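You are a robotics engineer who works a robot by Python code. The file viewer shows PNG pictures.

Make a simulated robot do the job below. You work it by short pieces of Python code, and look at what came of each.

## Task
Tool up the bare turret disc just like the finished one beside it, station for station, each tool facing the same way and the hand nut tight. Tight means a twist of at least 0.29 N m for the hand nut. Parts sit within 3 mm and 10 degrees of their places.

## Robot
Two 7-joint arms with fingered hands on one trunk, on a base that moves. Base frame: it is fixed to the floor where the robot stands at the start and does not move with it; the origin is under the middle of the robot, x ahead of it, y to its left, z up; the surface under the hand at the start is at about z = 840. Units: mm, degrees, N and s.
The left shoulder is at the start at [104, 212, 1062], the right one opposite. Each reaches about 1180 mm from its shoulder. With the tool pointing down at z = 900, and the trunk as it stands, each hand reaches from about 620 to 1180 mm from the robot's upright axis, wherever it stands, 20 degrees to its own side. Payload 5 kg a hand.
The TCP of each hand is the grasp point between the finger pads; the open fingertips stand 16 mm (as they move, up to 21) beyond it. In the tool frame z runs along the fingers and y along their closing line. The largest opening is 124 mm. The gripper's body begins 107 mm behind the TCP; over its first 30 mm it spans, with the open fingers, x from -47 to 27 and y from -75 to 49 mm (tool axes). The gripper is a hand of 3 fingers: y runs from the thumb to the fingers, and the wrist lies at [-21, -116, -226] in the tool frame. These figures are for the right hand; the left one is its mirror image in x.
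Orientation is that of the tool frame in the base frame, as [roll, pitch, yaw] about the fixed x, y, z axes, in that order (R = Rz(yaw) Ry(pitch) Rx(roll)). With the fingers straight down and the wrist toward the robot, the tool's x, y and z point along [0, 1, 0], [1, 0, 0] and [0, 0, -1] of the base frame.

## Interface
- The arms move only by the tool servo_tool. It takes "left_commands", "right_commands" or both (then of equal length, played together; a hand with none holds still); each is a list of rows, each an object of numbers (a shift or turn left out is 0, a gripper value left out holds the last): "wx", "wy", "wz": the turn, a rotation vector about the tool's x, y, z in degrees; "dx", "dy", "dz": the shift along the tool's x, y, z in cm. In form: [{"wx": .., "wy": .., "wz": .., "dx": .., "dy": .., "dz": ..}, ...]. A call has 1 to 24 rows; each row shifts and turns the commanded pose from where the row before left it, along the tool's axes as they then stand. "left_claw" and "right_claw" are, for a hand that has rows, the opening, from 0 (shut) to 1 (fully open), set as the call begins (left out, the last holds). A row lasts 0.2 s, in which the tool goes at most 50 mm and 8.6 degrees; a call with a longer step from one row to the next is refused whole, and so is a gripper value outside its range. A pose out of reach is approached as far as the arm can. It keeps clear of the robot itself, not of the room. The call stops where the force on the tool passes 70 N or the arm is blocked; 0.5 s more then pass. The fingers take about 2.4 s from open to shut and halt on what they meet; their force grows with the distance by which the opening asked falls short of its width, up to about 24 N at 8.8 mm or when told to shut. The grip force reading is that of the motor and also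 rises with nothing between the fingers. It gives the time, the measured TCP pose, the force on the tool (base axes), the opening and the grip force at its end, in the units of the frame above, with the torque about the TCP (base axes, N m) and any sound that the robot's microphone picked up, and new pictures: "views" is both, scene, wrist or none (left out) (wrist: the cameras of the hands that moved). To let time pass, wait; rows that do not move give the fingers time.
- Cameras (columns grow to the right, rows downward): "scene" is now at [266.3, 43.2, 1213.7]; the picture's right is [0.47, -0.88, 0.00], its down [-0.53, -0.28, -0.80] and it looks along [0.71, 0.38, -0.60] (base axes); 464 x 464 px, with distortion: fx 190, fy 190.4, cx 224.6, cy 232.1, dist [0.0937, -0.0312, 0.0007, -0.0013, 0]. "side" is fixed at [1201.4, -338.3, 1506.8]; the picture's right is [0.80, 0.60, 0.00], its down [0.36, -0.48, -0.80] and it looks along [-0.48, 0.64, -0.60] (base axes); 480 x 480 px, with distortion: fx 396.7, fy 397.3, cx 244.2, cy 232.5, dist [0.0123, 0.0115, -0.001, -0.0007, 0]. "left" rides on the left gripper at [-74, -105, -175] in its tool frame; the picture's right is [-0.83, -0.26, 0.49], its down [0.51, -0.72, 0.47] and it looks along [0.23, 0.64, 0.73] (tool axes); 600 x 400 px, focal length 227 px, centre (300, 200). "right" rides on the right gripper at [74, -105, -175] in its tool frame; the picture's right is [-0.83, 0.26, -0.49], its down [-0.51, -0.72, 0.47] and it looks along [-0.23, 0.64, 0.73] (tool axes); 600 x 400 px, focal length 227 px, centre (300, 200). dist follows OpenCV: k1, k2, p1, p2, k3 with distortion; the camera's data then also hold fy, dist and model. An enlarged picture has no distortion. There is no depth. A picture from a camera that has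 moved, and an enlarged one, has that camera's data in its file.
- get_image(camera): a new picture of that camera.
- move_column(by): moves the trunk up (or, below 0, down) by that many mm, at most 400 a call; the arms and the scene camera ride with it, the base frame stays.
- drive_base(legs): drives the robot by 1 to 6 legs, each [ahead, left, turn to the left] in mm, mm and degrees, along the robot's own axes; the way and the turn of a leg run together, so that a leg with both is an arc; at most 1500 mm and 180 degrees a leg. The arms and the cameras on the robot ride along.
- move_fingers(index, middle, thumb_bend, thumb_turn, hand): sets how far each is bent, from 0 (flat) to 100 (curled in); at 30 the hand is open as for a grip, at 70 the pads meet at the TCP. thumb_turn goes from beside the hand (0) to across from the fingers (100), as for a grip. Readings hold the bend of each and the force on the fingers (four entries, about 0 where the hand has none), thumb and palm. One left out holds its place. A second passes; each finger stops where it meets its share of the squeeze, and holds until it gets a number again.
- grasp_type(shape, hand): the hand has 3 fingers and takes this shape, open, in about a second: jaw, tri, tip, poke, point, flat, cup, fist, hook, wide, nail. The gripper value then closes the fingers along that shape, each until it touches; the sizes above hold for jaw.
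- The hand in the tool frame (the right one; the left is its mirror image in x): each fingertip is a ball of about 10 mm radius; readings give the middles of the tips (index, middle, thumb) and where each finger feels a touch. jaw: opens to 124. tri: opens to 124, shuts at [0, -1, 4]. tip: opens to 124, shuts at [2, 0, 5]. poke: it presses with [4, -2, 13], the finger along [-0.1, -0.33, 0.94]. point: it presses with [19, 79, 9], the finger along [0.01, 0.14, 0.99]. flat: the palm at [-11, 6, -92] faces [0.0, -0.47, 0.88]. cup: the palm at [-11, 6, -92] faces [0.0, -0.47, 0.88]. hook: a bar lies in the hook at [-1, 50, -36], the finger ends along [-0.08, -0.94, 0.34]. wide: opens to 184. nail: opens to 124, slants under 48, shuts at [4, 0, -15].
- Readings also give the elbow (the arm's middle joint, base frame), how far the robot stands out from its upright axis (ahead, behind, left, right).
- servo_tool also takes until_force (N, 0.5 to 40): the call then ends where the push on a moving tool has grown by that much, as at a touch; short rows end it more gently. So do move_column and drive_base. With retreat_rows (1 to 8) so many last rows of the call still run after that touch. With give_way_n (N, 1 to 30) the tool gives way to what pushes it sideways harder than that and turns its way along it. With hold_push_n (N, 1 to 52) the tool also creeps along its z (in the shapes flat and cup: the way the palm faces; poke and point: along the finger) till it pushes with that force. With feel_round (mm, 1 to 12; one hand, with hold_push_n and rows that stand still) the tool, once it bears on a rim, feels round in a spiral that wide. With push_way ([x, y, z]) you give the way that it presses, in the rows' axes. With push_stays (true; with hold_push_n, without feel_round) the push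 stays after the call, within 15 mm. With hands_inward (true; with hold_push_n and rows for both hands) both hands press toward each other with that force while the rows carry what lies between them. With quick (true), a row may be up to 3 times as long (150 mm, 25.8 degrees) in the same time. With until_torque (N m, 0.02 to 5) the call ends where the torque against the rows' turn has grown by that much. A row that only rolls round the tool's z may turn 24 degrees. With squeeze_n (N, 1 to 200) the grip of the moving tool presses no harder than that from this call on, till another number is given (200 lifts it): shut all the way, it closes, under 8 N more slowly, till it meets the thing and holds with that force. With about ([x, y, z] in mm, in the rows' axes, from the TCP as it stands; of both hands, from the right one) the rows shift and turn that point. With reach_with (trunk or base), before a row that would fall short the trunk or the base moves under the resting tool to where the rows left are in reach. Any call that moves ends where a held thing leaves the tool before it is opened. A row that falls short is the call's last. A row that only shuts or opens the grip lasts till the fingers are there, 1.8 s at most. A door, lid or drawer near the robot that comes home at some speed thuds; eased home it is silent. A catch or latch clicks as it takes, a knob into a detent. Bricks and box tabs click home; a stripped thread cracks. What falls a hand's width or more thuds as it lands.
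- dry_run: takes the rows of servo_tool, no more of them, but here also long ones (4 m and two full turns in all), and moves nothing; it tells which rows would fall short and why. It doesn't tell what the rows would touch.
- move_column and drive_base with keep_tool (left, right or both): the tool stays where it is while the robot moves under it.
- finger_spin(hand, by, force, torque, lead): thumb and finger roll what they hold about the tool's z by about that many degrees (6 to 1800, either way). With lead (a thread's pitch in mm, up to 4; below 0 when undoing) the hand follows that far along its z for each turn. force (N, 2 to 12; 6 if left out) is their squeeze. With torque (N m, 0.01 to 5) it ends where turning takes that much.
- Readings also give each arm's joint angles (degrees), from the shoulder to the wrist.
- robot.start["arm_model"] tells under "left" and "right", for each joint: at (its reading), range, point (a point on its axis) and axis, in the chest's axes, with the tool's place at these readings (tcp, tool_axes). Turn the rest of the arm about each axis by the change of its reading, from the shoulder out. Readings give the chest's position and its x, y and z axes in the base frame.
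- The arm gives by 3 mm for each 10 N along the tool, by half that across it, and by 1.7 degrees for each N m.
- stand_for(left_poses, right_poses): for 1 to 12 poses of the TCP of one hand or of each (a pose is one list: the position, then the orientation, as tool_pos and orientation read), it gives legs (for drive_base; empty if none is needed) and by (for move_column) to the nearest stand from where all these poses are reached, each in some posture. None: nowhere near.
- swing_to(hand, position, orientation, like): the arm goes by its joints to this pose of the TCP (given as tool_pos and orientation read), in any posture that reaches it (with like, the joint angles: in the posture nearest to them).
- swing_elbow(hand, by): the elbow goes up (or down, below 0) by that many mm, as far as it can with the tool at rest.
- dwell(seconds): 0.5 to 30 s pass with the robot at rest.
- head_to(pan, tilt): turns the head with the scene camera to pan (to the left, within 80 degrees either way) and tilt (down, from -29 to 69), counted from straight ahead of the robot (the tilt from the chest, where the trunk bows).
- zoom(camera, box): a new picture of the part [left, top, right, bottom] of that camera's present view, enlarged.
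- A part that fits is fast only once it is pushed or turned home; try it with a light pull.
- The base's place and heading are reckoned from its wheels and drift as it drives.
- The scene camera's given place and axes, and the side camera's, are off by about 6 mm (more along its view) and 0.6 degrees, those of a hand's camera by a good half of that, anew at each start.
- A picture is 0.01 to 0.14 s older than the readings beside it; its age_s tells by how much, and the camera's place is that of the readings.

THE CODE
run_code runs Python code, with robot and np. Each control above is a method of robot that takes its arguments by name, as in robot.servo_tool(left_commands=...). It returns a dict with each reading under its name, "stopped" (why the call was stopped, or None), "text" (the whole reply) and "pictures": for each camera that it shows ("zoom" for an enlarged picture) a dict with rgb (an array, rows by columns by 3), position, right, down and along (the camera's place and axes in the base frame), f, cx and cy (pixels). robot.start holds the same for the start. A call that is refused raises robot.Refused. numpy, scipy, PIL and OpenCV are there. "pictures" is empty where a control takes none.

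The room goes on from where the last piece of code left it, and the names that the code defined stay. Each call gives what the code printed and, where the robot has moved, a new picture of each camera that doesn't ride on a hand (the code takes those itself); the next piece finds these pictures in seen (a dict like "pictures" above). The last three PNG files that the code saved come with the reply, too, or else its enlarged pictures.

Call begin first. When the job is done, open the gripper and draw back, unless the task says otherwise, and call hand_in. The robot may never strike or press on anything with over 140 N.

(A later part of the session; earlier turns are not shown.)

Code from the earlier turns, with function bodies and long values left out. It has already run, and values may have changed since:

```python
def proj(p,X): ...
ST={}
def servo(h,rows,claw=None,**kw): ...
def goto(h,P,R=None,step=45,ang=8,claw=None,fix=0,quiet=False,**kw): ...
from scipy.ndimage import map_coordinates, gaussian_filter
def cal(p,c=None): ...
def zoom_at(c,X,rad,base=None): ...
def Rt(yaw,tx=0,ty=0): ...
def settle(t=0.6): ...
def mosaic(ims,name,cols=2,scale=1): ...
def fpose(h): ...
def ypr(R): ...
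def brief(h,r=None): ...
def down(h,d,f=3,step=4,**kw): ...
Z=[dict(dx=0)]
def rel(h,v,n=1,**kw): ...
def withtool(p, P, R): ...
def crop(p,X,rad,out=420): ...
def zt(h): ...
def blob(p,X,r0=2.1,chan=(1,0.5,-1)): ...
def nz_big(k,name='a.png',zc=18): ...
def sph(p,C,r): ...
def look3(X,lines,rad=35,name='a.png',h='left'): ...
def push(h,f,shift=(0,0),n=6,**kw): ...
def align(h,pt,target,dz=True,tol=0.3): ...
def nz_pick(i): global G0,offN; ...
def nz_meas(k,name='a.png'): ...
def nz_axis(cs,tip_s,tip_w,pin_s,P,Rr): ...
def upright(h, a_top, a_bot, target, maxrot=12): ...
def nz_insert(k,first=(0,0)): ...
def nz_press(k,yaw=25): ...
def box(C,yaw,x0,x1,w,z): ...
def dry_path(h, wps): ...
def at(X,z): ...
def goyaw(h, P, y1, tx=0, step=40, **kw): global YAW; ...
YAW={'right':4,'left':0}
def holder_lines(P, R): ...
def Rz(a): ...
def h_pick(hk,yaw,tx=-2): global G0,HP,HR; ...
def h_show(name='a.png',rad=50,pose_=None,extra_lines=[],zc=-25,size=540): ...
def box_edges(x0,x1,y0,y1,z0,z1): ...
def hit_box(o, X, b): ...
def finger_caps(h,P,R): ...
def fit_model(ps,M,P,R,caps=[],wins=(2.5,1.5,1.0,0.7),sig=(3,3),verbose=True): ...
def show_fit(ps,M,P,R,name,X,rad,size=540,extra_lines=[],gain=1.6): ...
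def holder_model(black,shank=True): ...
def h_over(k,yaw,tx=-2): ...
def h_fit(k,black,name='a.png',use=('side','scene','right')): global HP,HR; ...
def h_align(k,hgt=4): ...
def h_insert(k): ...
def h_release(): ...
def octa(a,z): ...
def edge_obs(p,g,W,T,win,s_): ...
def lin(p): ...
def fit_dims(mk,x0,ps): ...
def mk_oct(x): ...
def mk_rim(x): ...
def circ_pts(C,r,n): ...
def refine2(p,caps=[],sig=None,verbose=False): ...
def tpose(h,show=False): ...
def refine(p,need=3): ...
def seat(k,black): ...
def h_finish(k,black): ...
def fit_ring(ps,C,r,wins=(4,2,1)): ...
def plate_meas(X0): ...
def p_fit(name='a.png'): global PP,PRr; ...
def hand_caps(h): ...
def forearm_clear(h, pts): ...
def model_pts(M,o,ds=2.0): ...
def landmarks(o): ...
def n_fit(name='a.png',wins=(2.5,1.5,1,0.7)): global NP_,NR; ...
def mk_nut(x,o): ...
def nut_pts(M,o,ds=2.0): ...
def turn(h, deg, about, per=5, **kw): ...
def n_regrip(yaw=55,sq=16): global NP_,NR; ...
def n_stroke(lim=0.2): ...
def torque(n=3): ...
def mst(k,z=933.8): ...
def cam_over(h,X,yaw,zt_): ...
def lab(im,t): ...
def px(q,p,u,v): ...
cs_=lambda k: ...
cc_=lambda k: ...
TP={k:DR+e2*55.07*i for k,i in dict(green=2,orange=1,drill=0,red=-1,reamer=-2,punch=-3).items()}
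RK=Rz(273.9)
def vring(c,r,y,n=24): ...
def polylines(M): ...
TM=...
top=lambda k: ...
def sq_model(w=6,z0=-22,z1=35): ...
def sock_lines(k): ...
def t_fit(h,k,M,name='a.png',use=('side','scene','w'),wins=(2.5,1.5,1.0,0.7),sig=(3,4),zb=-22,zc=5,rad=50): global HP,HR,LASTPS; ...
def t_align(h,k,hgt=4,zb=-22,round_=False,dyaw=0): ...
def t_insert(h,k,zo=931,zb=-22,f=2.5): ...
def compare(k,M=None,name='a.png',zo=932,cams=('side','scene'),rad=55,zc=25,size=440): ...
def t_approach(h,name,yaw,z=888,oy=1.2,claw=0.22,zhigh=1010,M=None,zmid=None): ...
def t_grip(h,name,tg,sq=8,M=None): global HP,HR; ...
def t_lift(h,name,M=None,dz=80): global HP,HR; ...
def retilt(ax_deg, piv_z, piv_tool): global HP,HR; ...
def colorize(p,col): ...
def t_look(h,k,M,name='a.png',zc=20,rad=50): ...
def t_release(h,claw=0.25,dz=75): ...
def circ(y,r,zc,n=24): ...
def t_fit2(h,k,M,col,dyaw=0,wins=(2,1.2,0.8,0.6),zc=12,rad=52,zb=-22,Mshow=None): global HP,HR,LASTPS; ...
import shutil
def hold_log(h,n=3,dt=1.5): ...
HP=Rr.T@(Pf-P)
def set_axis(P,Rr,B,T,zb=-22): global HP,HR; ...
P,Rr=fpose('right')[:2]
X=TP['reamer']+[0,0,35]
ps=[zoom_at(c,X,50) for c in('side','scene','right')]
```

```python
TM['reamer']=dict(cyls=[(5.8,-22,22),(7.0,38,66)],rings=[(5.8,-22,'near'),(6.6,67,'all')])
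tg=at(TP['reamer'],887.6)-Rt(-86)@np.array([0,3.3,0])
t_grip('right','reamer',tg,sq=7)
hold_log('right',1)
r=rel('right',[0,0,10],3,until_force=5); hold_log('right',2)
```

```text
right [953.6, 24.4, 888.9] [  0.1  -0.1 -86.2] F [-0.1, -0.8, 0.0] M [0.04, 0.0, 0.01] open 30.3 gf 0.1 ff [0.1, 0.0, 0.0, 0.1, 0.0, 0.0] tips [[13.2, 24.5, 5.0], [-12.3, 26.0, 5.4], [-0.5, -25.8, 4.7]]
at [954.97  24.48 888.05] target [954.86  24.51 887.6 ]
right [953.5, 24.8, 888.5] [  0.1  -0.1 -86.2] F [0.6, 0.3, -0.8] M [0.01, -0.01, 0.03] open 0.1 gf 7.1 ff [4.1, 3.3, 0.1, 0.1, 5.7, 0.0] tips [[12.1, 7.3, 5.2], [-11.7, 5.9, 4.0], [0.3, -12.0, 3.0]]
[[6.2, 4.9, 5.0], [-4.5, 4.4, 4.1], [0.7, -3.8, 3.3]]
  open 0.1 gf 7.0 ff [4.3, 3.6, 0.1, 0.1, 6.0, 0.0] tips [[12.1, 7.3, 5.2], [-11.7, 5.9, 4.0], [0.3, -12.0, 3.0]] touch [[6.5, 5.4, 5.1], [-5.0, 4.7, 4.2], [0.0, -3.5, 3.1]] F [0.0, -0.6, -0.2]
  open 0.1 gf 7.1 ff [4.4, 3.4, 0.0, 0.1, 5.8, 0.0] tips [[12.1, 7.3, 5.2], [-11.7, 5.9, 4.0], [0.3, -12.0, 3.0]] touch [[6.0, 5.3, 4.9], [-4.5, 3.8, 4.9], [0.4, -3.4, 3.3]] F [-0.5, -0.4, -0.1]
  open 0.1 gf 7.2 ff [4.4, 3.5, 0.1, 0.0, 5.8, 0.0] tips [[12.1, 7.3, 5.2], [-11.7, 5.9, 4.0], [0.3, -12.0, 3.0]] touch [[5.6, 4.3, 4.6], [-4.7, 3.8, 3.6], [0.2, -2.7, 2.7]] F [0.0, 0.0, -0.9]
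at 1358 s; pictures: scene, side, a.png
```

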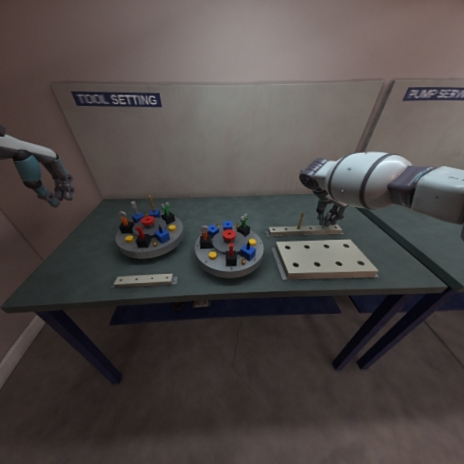

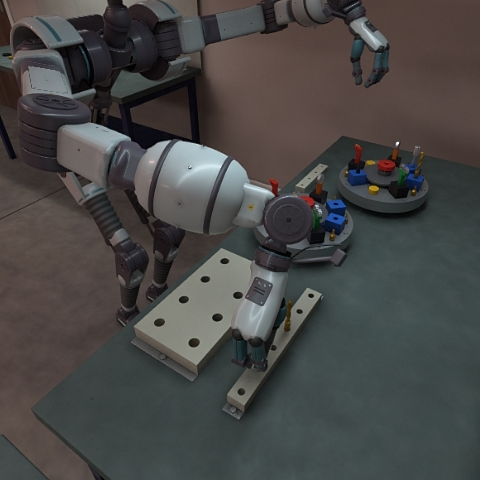

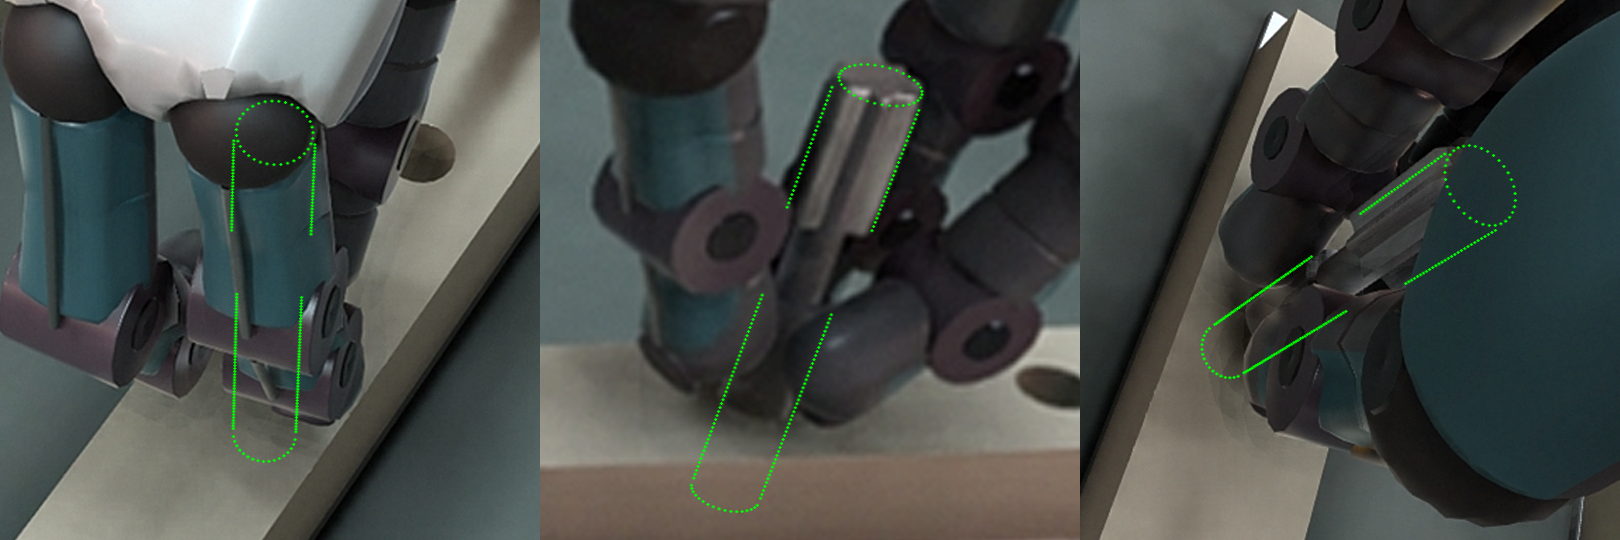

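```python
r=rel('right',[0,0,18],5,until_force=6); assert not r['stopped']
hold_log('right',3)
f=ST['right_finger forces']; assert min(f[0],f[1],f[4])>2
goyaw('right',at(TP['reamer'],1000),-86,step=15); hold_log('right',1,0.5)
goyaw('right',[950,150,1070],-20,step=25); hold_log('right',1,0.5)
f=ST['right_finger forces']; assert min(f[0],f[1],f[4])>2
goyaw('right',at(top(6),1070),49,step=25); hold_log('right',1,0.5)
goto('right',at(top(6),995),Rt(49),step=12,quiet=True); settle()
t_fit2('right',6,TM['reamer'],None,0,wins=(3,2,1.2,0.8,0.6),zc=22,rad=55)
```

```text
open 0.1 gf 6.8 ff [4.4, 3.4, 0.0, 0.1, 5.8, 0.1] tips [[12.1, 7.3, 5.2], [-11.7, 5.9, 4.0], [0.3, -12.0, 3.0]] touch [[5.7, 4.6, 4.7], [-4.9, 3.9, 3.6], [-0.1, -2.5, 4.1]] F [0.2, -0.3, 0.0]
  open 0.1 gf 7.5 ff [4.4, 3.5, 0.1, 0.1, 6.0, 0.0] tips [[12.1, 7.3, 5.2], [-11.7, 5.9, 4.0], [0.3, -12.0, 3.0]] touch [[5.9, 4.8, 4.7], [-5.1, 3.7, 4.2], [0.4, -3.0, 3.7]] F [0.1, -0.7, 0.2]
  open 0.1 gf 6.8 ff [4.4, 3.6, 0.0, 0.1, 6.0, 0.0] tips [[12.1, 7.3, 5.2], [-11.7, 5.9, 4.0], [0.3, -12.0, 3.0]] touch [[5.5, 4.2, 4.8], [-4.7, 4.0, 4.2], [-0.1, -2.5, 4.4]] F [-0.3, 0.4, -1.3]
  open 0.1 gf 7.2 ff [4.5, 3.5, 0.1, 0.0, 5.8, 0.0] tips [[12.1, 7.3, 5.2], [-11.7, 5.9, 4.0], [0.3, -12.0, 3.0]] touch [[5.6, 4.8, 4.9], [-5.8, 4.5, 3.3], [0.7, -2.2, 3.7]] F [-0.1, -0.4, -1.1]
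  open 0.1 gf 6.9 ff [4.5, 3.6, 0.0, 0.0, 5.9, 0.0] tips [[12.1, 7.3, 5.2], [-11.7, 5.9, 4.0], [0.3, -12.0, 3.0]] touch [[5.9, 5.0, 4.7], [-4.9, 4.6, 3.8], [0.6, -3.3, 4.3]] F [-0.8, -0.2, -0.7]
  open 0.1 gf 7.3 ff [4.7, 3.6, 0.1, 0.0, 5.7, 0.0] tips [[12.1, 7.3, 5.2], [-11.7, 5.9, 4.0], [0.3, -12.0, 3.0]] touch [[5.6, 5.2, 5.2], [-4.4, 3.4, 4.0], [-0.3, -2.6, 4.4]] F [1.3, -0.2, -0.6]
refine2 right [ 0.62  0.97 -0.79  0.01  0.09 -0.11] 354 222
tpose 222 [854.16 506.27 994.16] [-0.02 -0.13 49.05] reading [854.9, 508.0, 994.2]
fit shift [-0.39 -0.23  0.36] turn [-2.99  0.68  1.59] n [113, 103, 60] median res 0.07
shank end [855.66 507.26 950.73] socket [853.75 507.89 933.79] tilt [0.56 2.89] yaw err 1.7726965665261787 HP [ 0.03  2.7  21.46]
at 1377 s; pictures: scene, side, a.png
```

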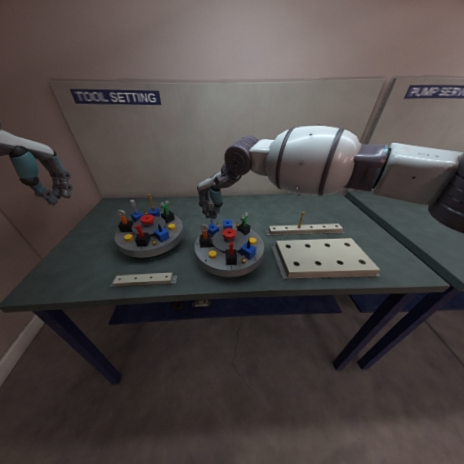

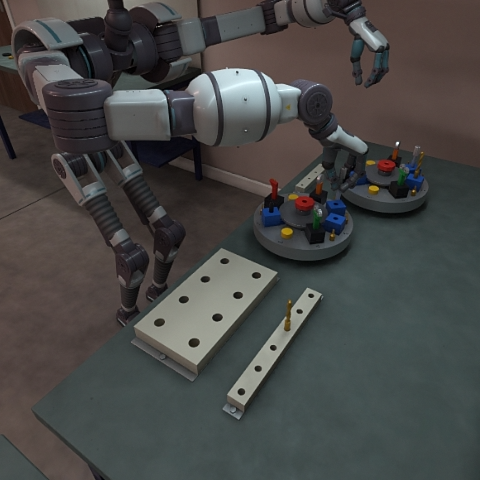

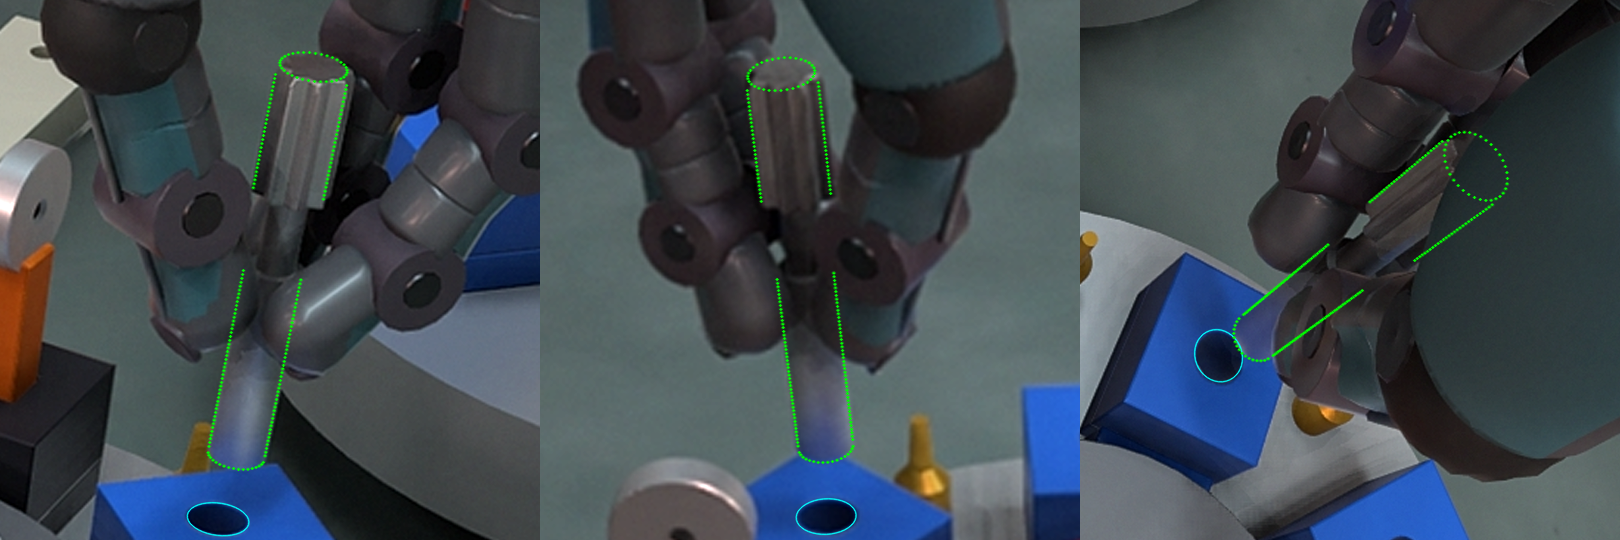

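```python
t_align('right',6,4,round_=True)
t_fit2('right',6,TM['reamer'],None,0,wins=(1.2,0.8,0.6),zc=22,rad=55)
shutil.copy('a.png','b.png')
ok,zs=t_insert('right',6,zo=932.0,f=2.0)
t_look('right',6,TM['reamer'],zc=32,rad=50)
```

```text
aligned [853.86 507.77 937.73] target [853.75 507.89 937.79] n 211 [-2.29 -1.89 49.38]
rot err [ 0.03 -0.4  -0.31]
refine2 right [ 1.65  2.04 -1.55 -0.34  0.36 -0.01] 320 211
tpose 211 [852.28 504.61 981.02] [-2.27 -1.9  49.39] reading [853.5, 505.0, 980.7]
fit shift [ 0.2   0.15 -0.16] turn [-0.05  0.11  0.78] n [114, 108, 61] median res 0.07
shank end [854.02 507.9  937.55] socket [853.75 507.89 933.79] tilt [0.54 0.1 ] yaw err 2.890672415715187 HP [-0.03  2.94 21.62]
seat TCP z 953.1325058620989 in 971.9174342651614
  try [0. 0.] -> [851.5, 504.7, 954.0] F [0.9, -1.0, 0.9] open 0.1 stop
ok True origin [852.47 507.91 932.79]
right [851.5, 504.7, 954.0] [-2.2 -1.5 49. ] F [0.9, -1.0, 0.9] M [0.01, 0.0, 0.0] open 0.1 gf 7.3 ff [4.9, 4.2, 0.0, 0.1, 5.9, 0.0] tips [[12.1, 7.3, 5.2], [-11.7, 5.9, 4.0], [-0.8, -11.3, 3.1]]
origin [852.48 507.92 932.78]
at 1385 s; pictures: scene, side, b.png, a.png
```

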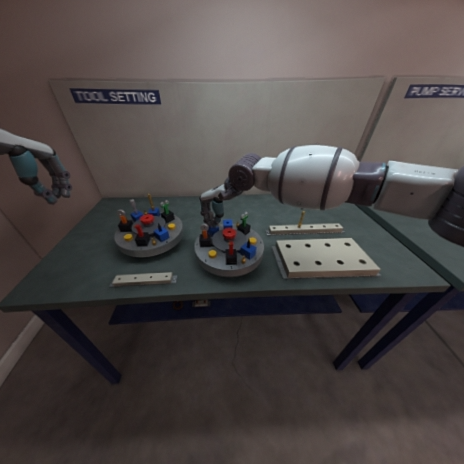

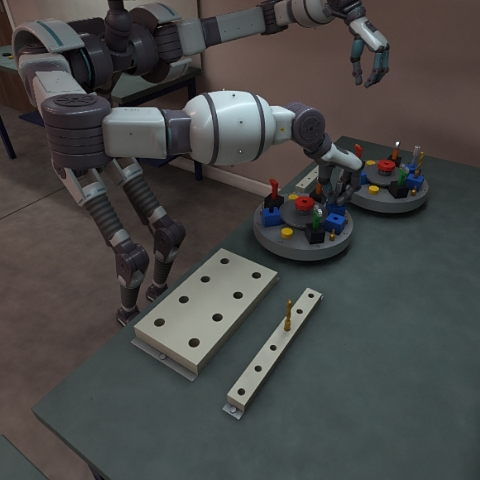

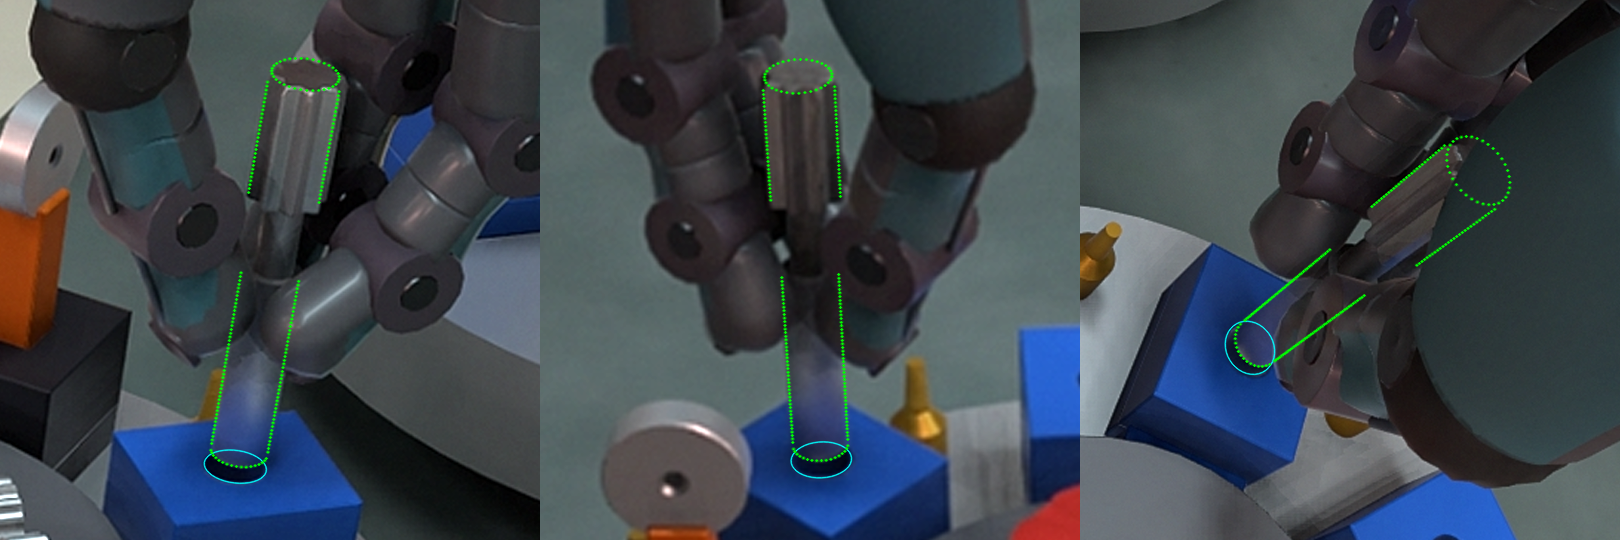

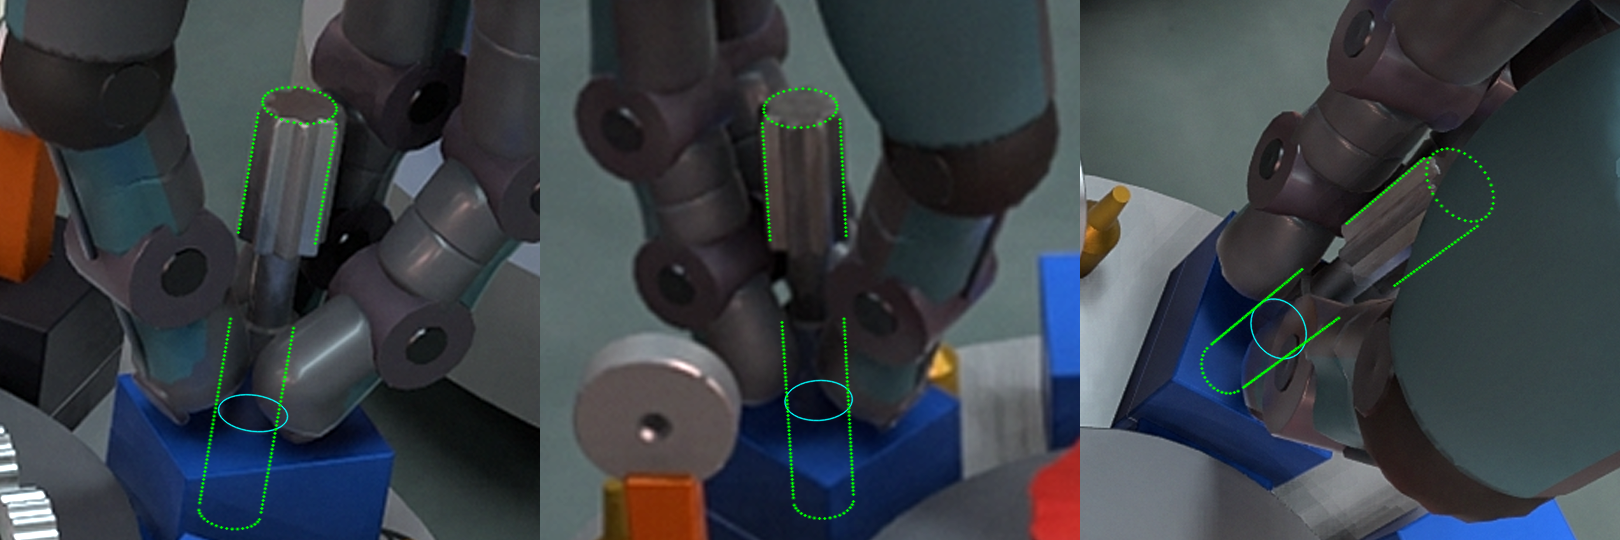

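```python
push('right',4,n=4); P,Rr,n=tpose('right'); print('origin',P+Rr@HP)
t_release('right',0.28,110); YAW['right']=49
goyaw('right',[900,250,1070],0,step=30); settle(0.5)
compare(6,dict(rings=[(5.8,23,'near'),(5.8,2.5,'near'),(6.6,67,'all')]),'b.png',zo=931.5,rad=48,zc=35)
goyaw('right',at(TP['drill'],1040),-86,step=25); settle()
print(dry_path('right',[(at(TP['drill'],886),-86),(at(TP['drill'],1070),-86),(at(top(5),1070),4),(at(top(5),951),4)]))
goto('right',at(TP['drill'],990),Rt(-86),step=15,claw=0.24,quiet=True); settle()
TM['drill']=dict(cyls=[(5.8,0,22)],rings=[(5.8,23,'near'),(0.6,82,'all')])
P,Rr=fpose('right')[:2];X=TP['drill']+[0,0,42];print(P,ypr(Rr))
ps=[zoom_at(c,X,55) for c in('side','scene','right')]; ps[2]=withtool(ps[2],P,Rr)
show_fit(ps,TM['drill'],TP['drill'],RK,'a.png',X,52)
```

```text
push 4 TCP [851.5 504.7 953.7] F [0.11, -0.25, 2.76] [0.2, -0.4, 3.3] index [847.2  518.38 949.12] [12.1  7.3  5.2]
origin [852.42 507.84 932.45]
right [851.5, 504.7, 953.7] [-2.2 -1.5 49. ] F [-0.3, 0.5, -0.4] M [0.0, 0.01, 0.0] open 34.8 gf 0.0 ff [0.0, 0.0, 0.0, 0.1, 0.0, 0.1] tips [[13.8, 27.1, 5.6], [-11.4, 27.6, 5.1], [0.6, -28.5, 3.0]]
right [851.1, 506.1, 1064.2] [-2.2 -1.5 49. ] F [1.6, -0.2, 0.8] M [-0.03, 0.0, -0.03] open 34.8 gf 0.0 ff [0.0, 0.1, 0.1, 0.0, 0.0, 0.0] tips [[13.8, 27.1, 5.6], [-11.4, 27.6, 5.1], [0.6, -28.5, 3.0]]
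every row is in reach
[947.39 130.88 990.45] [  0.18  -0.16 -85.86]
at 1402 s; pictures: scene, side, b.png, a.png
```

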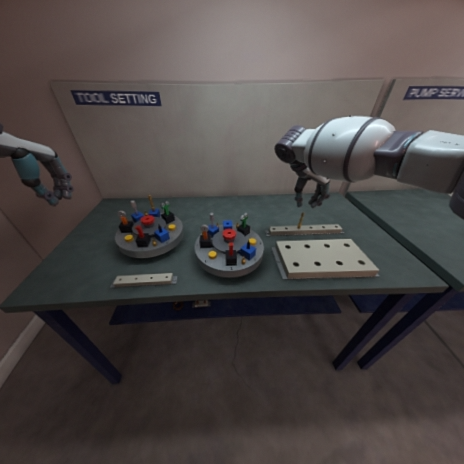

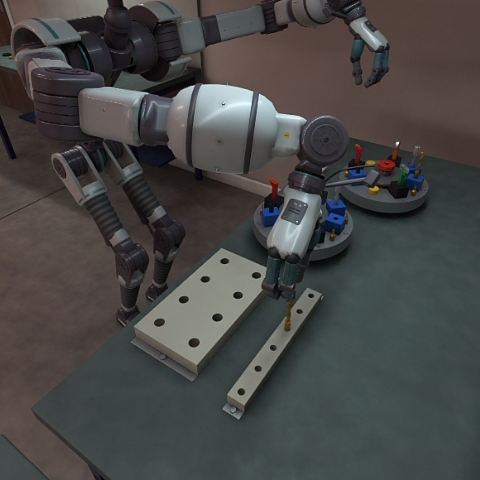

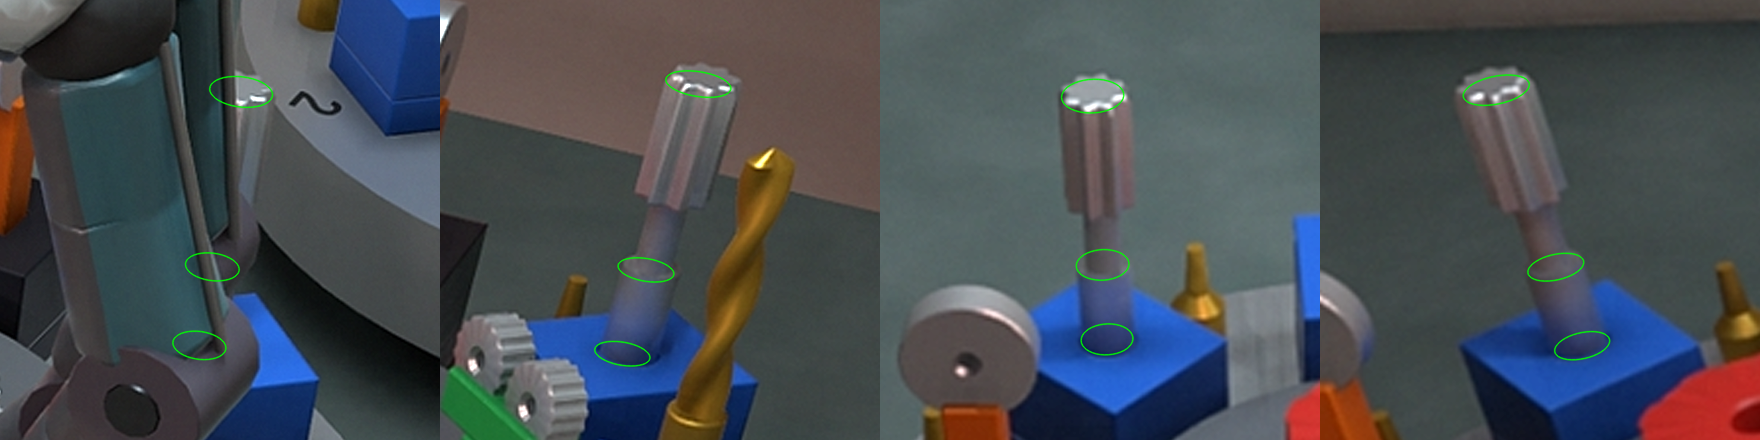

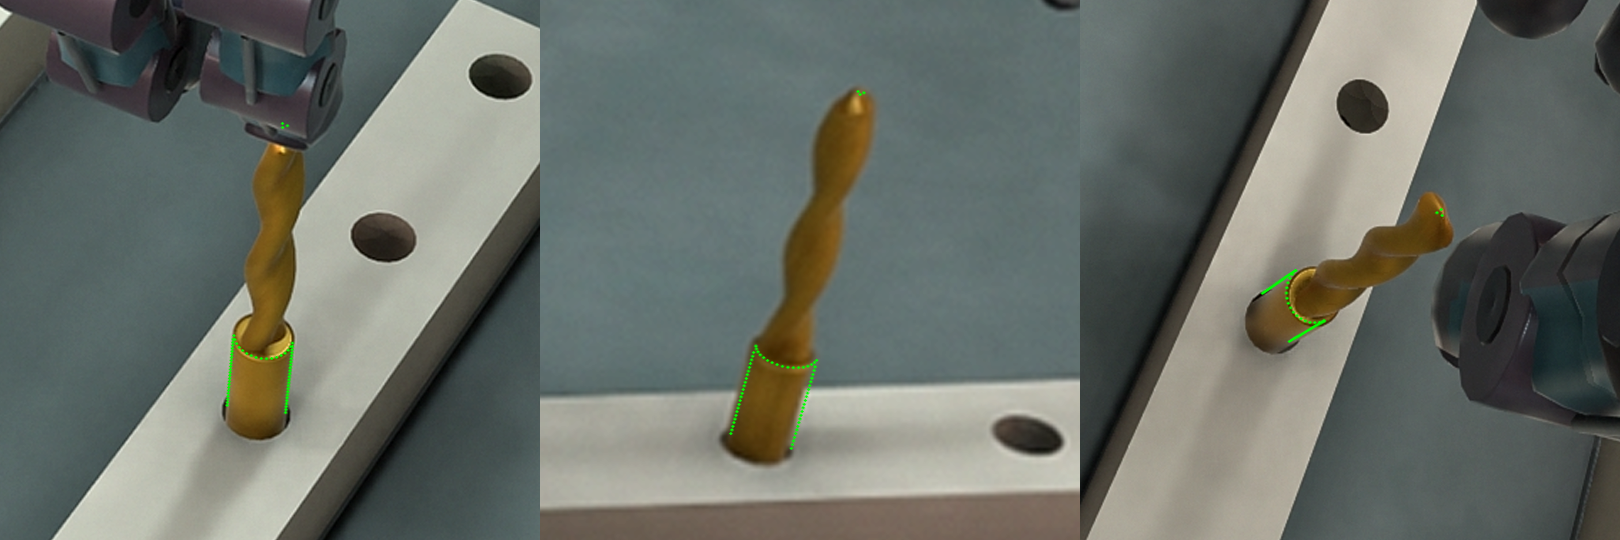

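```python
def drill_phase(p,O,ax=np.array([0,0,1.]),zr=(29,72),pitch=None):
    p=cal(p);a=gaussian_filter(p['rgb'].astype(float),(0.6,0.6,0));v=((a[...,0]+a[...,1])/2-a[...,2])/(a.sum(2)+15)
    d=p['position']-(O+50*ax);az=np.degrees(np.arctan2(d[1],d[0]));u=np.array([-np.sin(np.radians(az)),np.cos(np.radians(az)),0])
    zz=np.arange(zr[0],zr[1],0.5);ss=np.arange(-10,10,0.1);W=[]
    for z in zz:
        uv=proj(p,O+z*ax+ss[:,None]*u);m=map_coordinates(v,[uv[:,1],uv[:,0]],order=1);W.append((m>0.13).sum()*0.1)
    W=np.array(W);best=None
    for L in ([pitch] if pitch else np.arange(18,34,0.25)):
        A=np.c_[np.ones(len(zz)),np.cos(2*np.pi*(zz-50)/L),np.sin(2*np.pi*(zz-50)/L)];c=np.linalg.lstsq(A,W,rcond=None)[0];e=np.std(W-A@c)
        if best is None or e<best[0]: best=(e,L,c)
    e,L,c=best;z0=np.arctan2(c[2],c[1])/(2*np.pi)*L  # widest at 50+z0
    # major axis at z=50, for right-handed (+) or left-handed (-) twist
    return dict(err=round(e,2),L=L,amp=round(np.hypot(c[1],c[2]),2),az=round(az,1),rh=round((az+90-180*z0/L)%180,1),lh=round((az+90+180*z0/L)%180,1))
for c,p in zip(('scene','right'),ps[1:]): print('rack',c,drill_phase(p,TP['drill']))
MO=np.array(mst(5,931.5),float);MPS={}
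for c in ('side','scene','left'):
    MPS[c]=zoom_at(c,MO+[0,0,45],55); print('model',c,drill_phase(MPS[c],MO))
mosaic([crop(MPS[c],MO+[0,0,45],52,540)['rgb'] for c in MPS],'a.png',3)
```

```text
rack scene {'err': np.float64(0.22), 'L': np.float64(23.75), 'amp': np.float64(1.94), 'az': np.float64(155.8), 'rh': np.float64(92.5), 'lh': np.float64(39.0)}
rack right {'err': np.float64(0.19), 'L': np.float64(24.75), 'amp': np.float64(1.6), 'az': np.float64(58.8), 'rh': np.float64(94.6), 'lh': np.float64(23.1)}
model side {'err': np.float64(0.4), 'L': np.float64(25.25), 'amp': np.float64(1.93), 'az': np.float64(-78.4), 'rh': np.float64(176.8), 'lh': np.float64(26.3)}
model scene {'err': np.float64(0.27), 'L': np.float64(24.25), 'amp': np.float64(1.98), 'az': np.float64(-155.4), 'rh': np.float64(171.9), 'lh': np.float64(57.3)}
model left {'err': np.float64(0.17), 'L': np.float64(24.0), 'amp': np.float64(1.72), 'az': np.float64(171.4), 'rh': np.float64(176.2), 'lh': np.float64(166.6)}
at 1402 s; pictures: a.png
```

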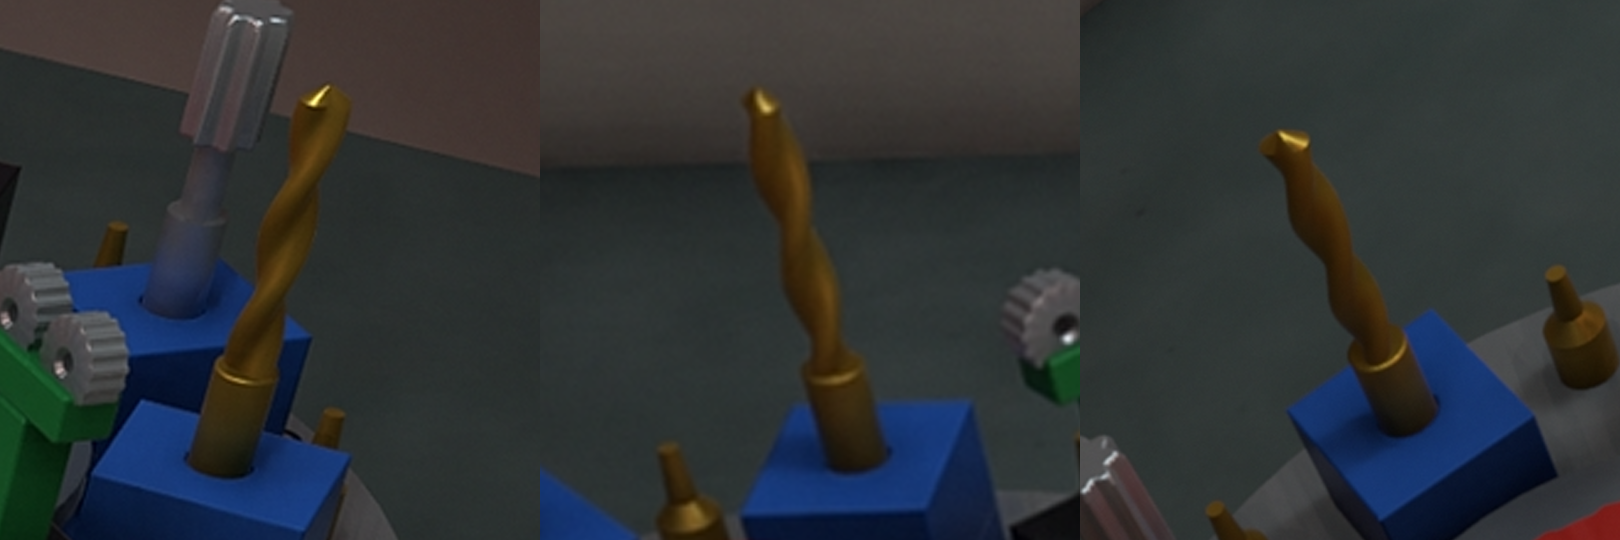

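```python
TM['drill']=dict(cyls=[(5.8,-22,22)],rings=[(5.8,-22,'near'),(5.8,23,'near')],lines=[])
DSHOW=dict(cyls=[(5.8,-22,22)],rings=[(5.8,-22,'near'),(5.8,23,'near'),(0.8,82,'all')],lines=[((0,0,24),(0,0,80))])
tg=at(TP['drill'],887.8)-Rt(-86)@np.array([0,3.0,0])
t_grip('right','drill',tg,sq=7,M=DSHOW)
hold_log('right',1)
r=rel('right',[0,0,10],3,until_force=5); hold_log('right',2)
```

```text
right [947.5, 136.1, 889.3] [  0.2  -0.2 -85.8] F [-0.1, 0.4, 0.9] M [0.01, 0.02, 0.0] open 29.9 gf 0.1 ff [0.1, 0.0, 0.0, 0.0, 0.1, 0.0] tips [[11.9, 24.5, 5.0], [-13.4, 24.6, 4.9], [0.3, -25.4, 4.4]]
at [947.   133.54 887.37] target [947.39 134.09 887.8 ]
right [946.8, 133.6, 887.1] [  0.2  -0.2 -85.8] F [-0.5, 1.1, -0.6] M [0.02, 0.0, -0.02] open 1.9 gf 4.7 ff [2.5, 1.8, 0.0, 0.0, 3.4, 0.1] tips [[13.4, 11.2, 5.0], [-12.8, 7.9, 4.3], [0.4, -10.6, 3.2]]
[[6.2, 7.5, 3.9], [-5.6, 4.8, 4.1], [-0.1, -1.7, 4.4]]
  open 1.9 gf 5.1 ff [2.5, 2.0, 0.0, 0.1, 3.4, 0.1] tips [[13.4, 11.2, 5.0], [-12.8, 7.9, 4.3], [0.4, -10.6, 3.2]] touch [[5.9, 6.6, 4.3], [-4.9, 4.6, 4.3], [-0.3, -1.6, 4.6]] F [-0.4, 0.2, 0.5]
  open 0.6 gf 7.2 ff [4.4, 2.6, 0.0, 0.0, 3.9, 0.0] tips [[13.4, 11.2, 5.0], [-13.1, 6.2, 4.2], [0.1, -9.1, 2.9]] touch [[6.7, 8.3, 4.9], [-4.9, 5.3, 4.0], [0.4, -1.2, 3.5]] F [-0.2, -0.2, -0.5]
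  open 0.6 gf 7.3 ff [4.3, 2.8, 0.0, 0.0, 3.9, 0.1] tips [[13.4, 11.2, 5.0], [-13.1, 6.2, 4.2], [0.1, -9.1, 2.9]] touch [[6.2, 8.6, 4.3], [-5.2, 5.1, 4.1], [0.3, -0.1, 4.1]] F [-0.5, -0.4, -1.0]
at 1418 s; pictures: scene, side, a.png
```

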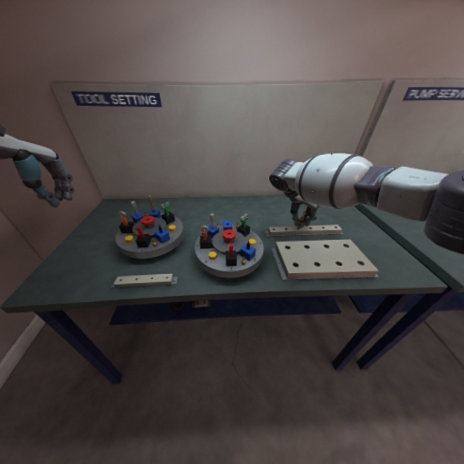

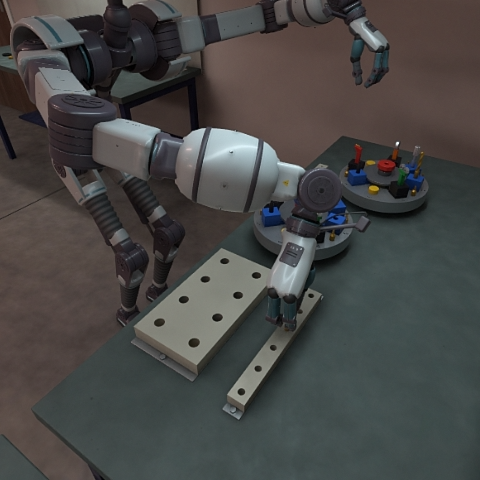

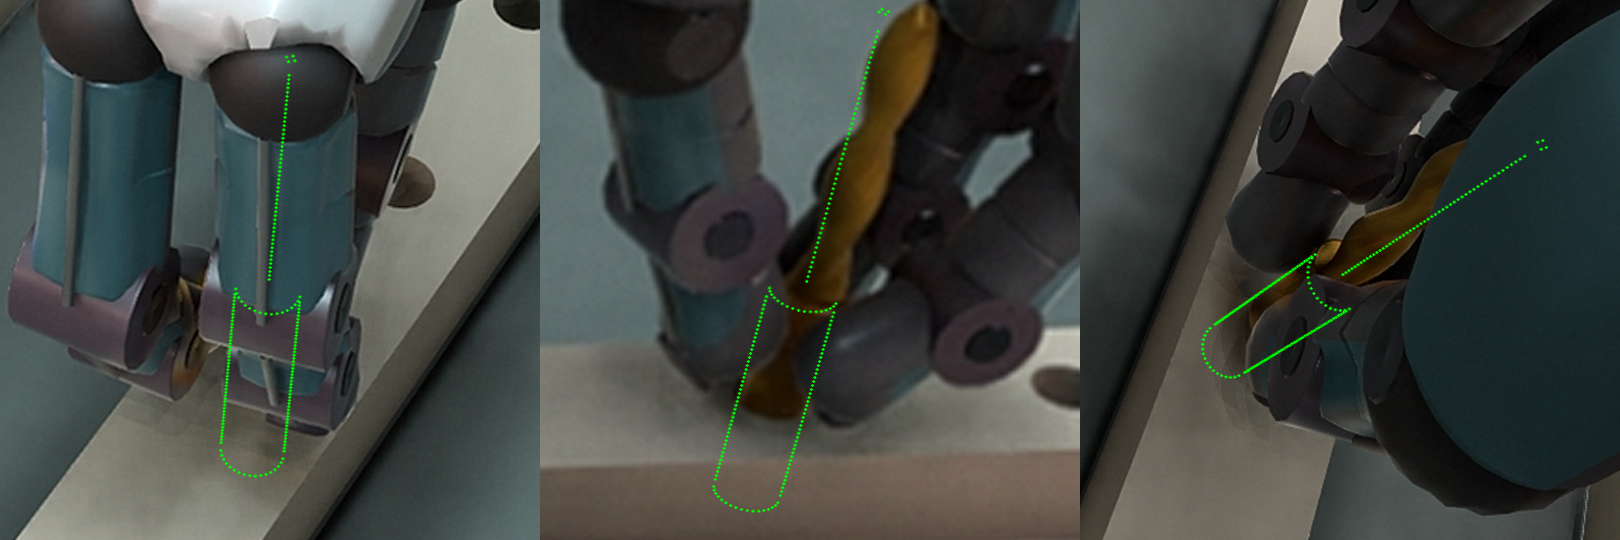

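```python
r=down('right',zt('right')-888.3,f=2.5,step=3)
r=servo('right',Z*4,claw=0.14); settle(0.6)
tg=at(TP['drill'],887.8)-Rt(-86)@np.array([0,4.0,0])
for i in range(3):
    P,Rr=fpose('right')[:2];d=tg-P
    if np.linalg.norm(d)>0.5: rel('right',d);settle(0.5)
print(fpose('right')[0],tg)
r=servo('right',Z*6,claw=0.0,squeeze_n=7); hold_log('right',2,1.0)
P,Rr=fpose('right')[:2];HP=Rr.T@(TP['drill']-P); HR=Rr.T@RK;X=TP['drill']+[0,0,40]
ps=[zoom_at(c,X,55) for c in('side','scene','right')]; ps[2]=withtool(ps[2],P,Rr)
show_fit(ps,DSHOW,TP['drill'],RK,'a.png',X,52)
r=rel('right',[0,0,10],3,until_force=5); hold_log('right',2)
```

```text
STOPPED: stopped in row 4 (right hand): the force on the tool changed by as much as was asked; the commanded pose now lies on the row's line, as far along as the tool got
  > right_touch: [[5.9, 8.0, 4.8], [-4.8, 5.9, 4.7], [-0.6, -0.9, 3.7]]
  > stopped in row 4 (right hand): the force on the tool changed by as much as was asked; the commanded pose now lies on the row's line, as far along as the tool got
right [946.2, 134.2, 888.2] [  0.2  -0.2 -85.8] F [0.3, 0.5, 0.1] M [-0.01, -0.02, -0.04] open 0.5 gf 6.8 ff [4.5, 3.0, 0.1, 0.0, 4.3, 0.1] tips [[13.4, 11.2, 5.0], [-13.1, 6.2, 4.2], [0.1, -9.1, 2.9]]
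[947.58 135.3  887.61] [947.32 135.09 887.8 ]
  open 2.1 gf 5.1 ff [2.2, 2.3, 0.0, 0.0, 3.2, 0.0] tips [[13.0, 8.2, 3.9], [-13.2, 10.3, 3.5], [0.2, -10.9, 2.9]] touch [[4.7, 4.5, 4.0], [-6.2, 7.3, 4.4], [0.6, -2.1, 3.1]] F [-0.3, 0.4, -0.8]
  open 2.1 gf 5.1 ff [2.2, 2.4, 0.0, 0.0, 3.2, 0.0] tips [[13.0, 8.2, 3.9], [-13.2, 10.3, 3.5], [0.2, -10.9, 2.9]] touch [[5.4, 5.2, 4.6], [-5.2, 7.0, 3.8], [-0.3, -2.6, 2.8]] F [0.3, -0.1, -0.2]
  open 1.9 gf 7.2 ff [3.2, 3.5, 0.0, 0.1, 4.7, 0.0] tips [[12.5, 8.2, 5.3], [-12.5, 9.4, 4.2], [0.2, -10.9, 2.9]] touch [[5.2, 5.4, 5.0], [-6.1, 7.4, 4.7], [0.4, -2.0, 2.5]] F [0.4, 0.3, 0.2]
  open 1.9 gf 7.1 ff [3.3, 3.6, 0.0, 0.0, 4.9, 0.1] tips [[12.5, 8.2, 5.3], [-12.5, 9.4, 4.2], [0.2, -10.9, 2.9]] touch [[4.8, 4.6, 5.7], [-5.7, 5.9, 5.0], [-0.5, -1.6, 3.2]] F [-0.5, -0.4, -1.3]
at 1432 s; pictures: scene, side, a.png
```

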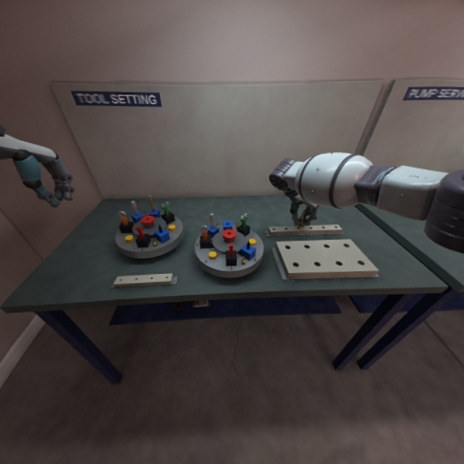

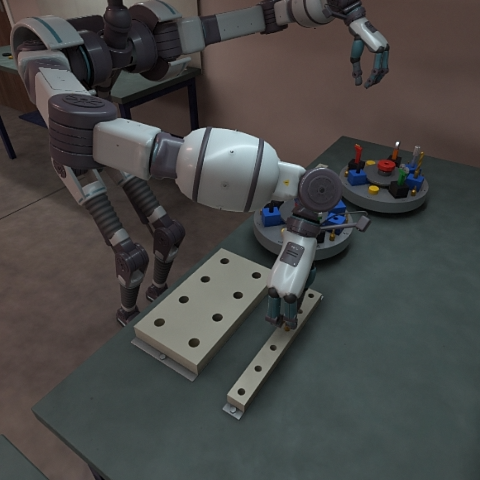

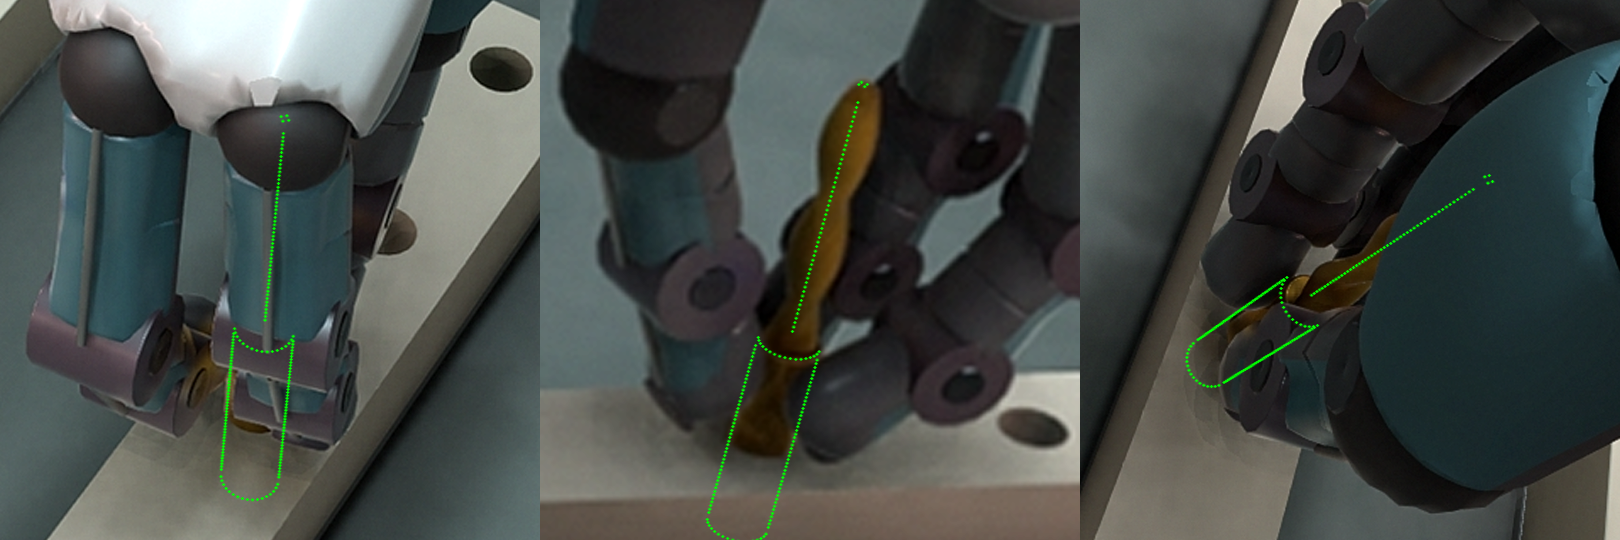

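```python
r=rel('right',[0,0,18],5,until_force=6); assert not r['stopped']
hold_log('right',2)
f=ST['right_finger forces']; assert min(f[0],f[1],f[4])>2
goyaw('right',at(TP['drill'],1000),-86,step=15)
goyaw('right',[945,220,1070],-30,step=20); hold_log('right',1,0.5)
f=ST['right_finger forces']; assert min(f[0],f[1],f[4])>2
goyaw('right',at(top(5),1070),4,step=20); hold_log('right',1,0.5)
goto('right',at(top(5),995),Rt(4),step=12,quiet=True); settle()
t_fit2('right',5,TM['drill'],'gold',0,wins=(3,2,1.2,0.8,0.6),zc=30,rad=60,Mshow=DSHOW)
```

```text
open 1.9 gf 6.8 ff [3.3, 3.6, 0.0, 0.0, 4.9, 0.0] tips [[12.5, 8.2, 5.3], [-12.5, 9.4, 4.2], [0.2, -10.9, 2.9]] touch [[4.7, 4.4, 4.6], [-5.8, 5.3, 3.6], [0.6, -1.9, 2.7]] F [0.8, -0.1, -0.5]
  open 1.9 gf 6.9 ff [3.3, 3.6, 0.1, 0.0, 4.9, 0.1] tips [[12.5, 8.2, 5.3], [-12.5, 9.4, 4.2], [0.2, -10.9, 2.9]] touch [[5.1, 5.0, 3.6], [-6.3, 6.0, 4.6], [0.2, -2.3, 3.4]] F [-0.4, 0.3, 0.1]
  open 1.5 gf 6.9 ff [3.4, 3.8, 0.0, 0.0, 4.8, 0.0] tips [[12.5, 8.2, 5.3], [-12.5, 9.4, 4.2], [0.2, -10.9, 2.9]] touch [[5.0, 4.7, 4.0], [-6.5, 6.2, 3.5], [0.3, -2.3, 3.2]] F [-1.0, 0.8, 0.3]
goyaw err [-1.39 -1.62 -4.7 ] [-0.02  0.3   0.  ]
Traceback (most recent call last):
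  File "code164", line 8, in <module>
    goyaw('right',at(top(5),1070),4,step=20); hold_log('right',1,0.5)
    ~~~~~^^^^^^^^^^^^^^^^^^^^^^^^^^^^^^^^^^^
  File "code76", line 15, in goyaw
    if np.linalg.norm(e)>5 or np.linalg.norm(a)>2 or r['stopped']: print('goyaw err',e,a);raise Exception('did not arrive')
                                                                                          ^^^^^^^^^^^^^^^^^^^^^^^^^^^^^^^^^
Exception: did not arrive
at 1445 s; pictures: scene, side
```

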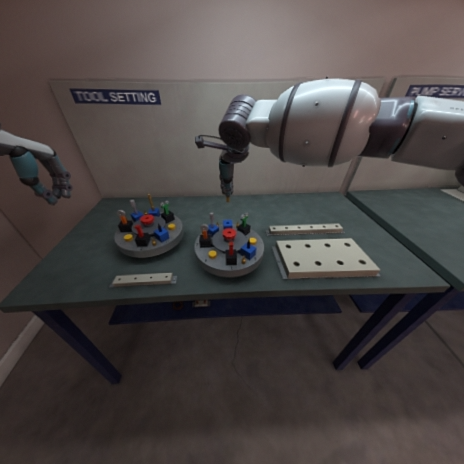

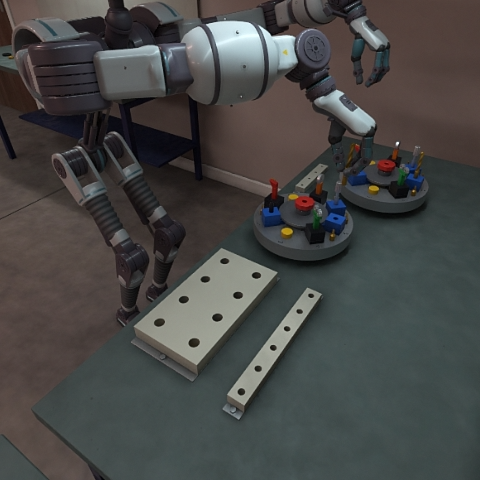

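```python
hold_log('right',1,0.5)
goto('right',at(top(5),995),Rt(4),step=12,quiet=True); settle()
t_fit2('right',5,TM['drill'],'gold',0,wins=(3,2,1.2,0.8,0.6),zc=30,rad=60,Mshow=DSHOW)
```

```text
open 0.1 gf 7.4 ff [4.3, 4.7, 0.0, 0.0, 5.6, 0.0] tips [[12.5, 8.2, 5.3], [-12.5, 9.4, 4.2], [0.2, -10.9, 2.9]] touch [[5.7, 5.6, 5.1], [-5.9, 6.1, 4.8], [0.3, -2.4, 3.7]] F [-0.2, -0.9, -0.4]
refine2 right [ 2.04  0.45 -0.53 -0.04  0.24 -0.05] 372 232
tpose 232 [883.47 447.39 996.72] [ 0.21 -0.12  4.03] reading [883.5, 447.4, 996.0]
fit shift [-0.35 -1.03  0.15] turn [ -1.88  -0.17 -10.09] n [52, 42, 12] median res 0.10
shank end [887.33 445.53 953.57] socket [883.71 447.58 933.79] tilt [-0.01  1.97] yaw err -10.2870398167899 HP [-1.41  3.85 21.15]
at 1449 s; pictures: scene, side, a.png
```

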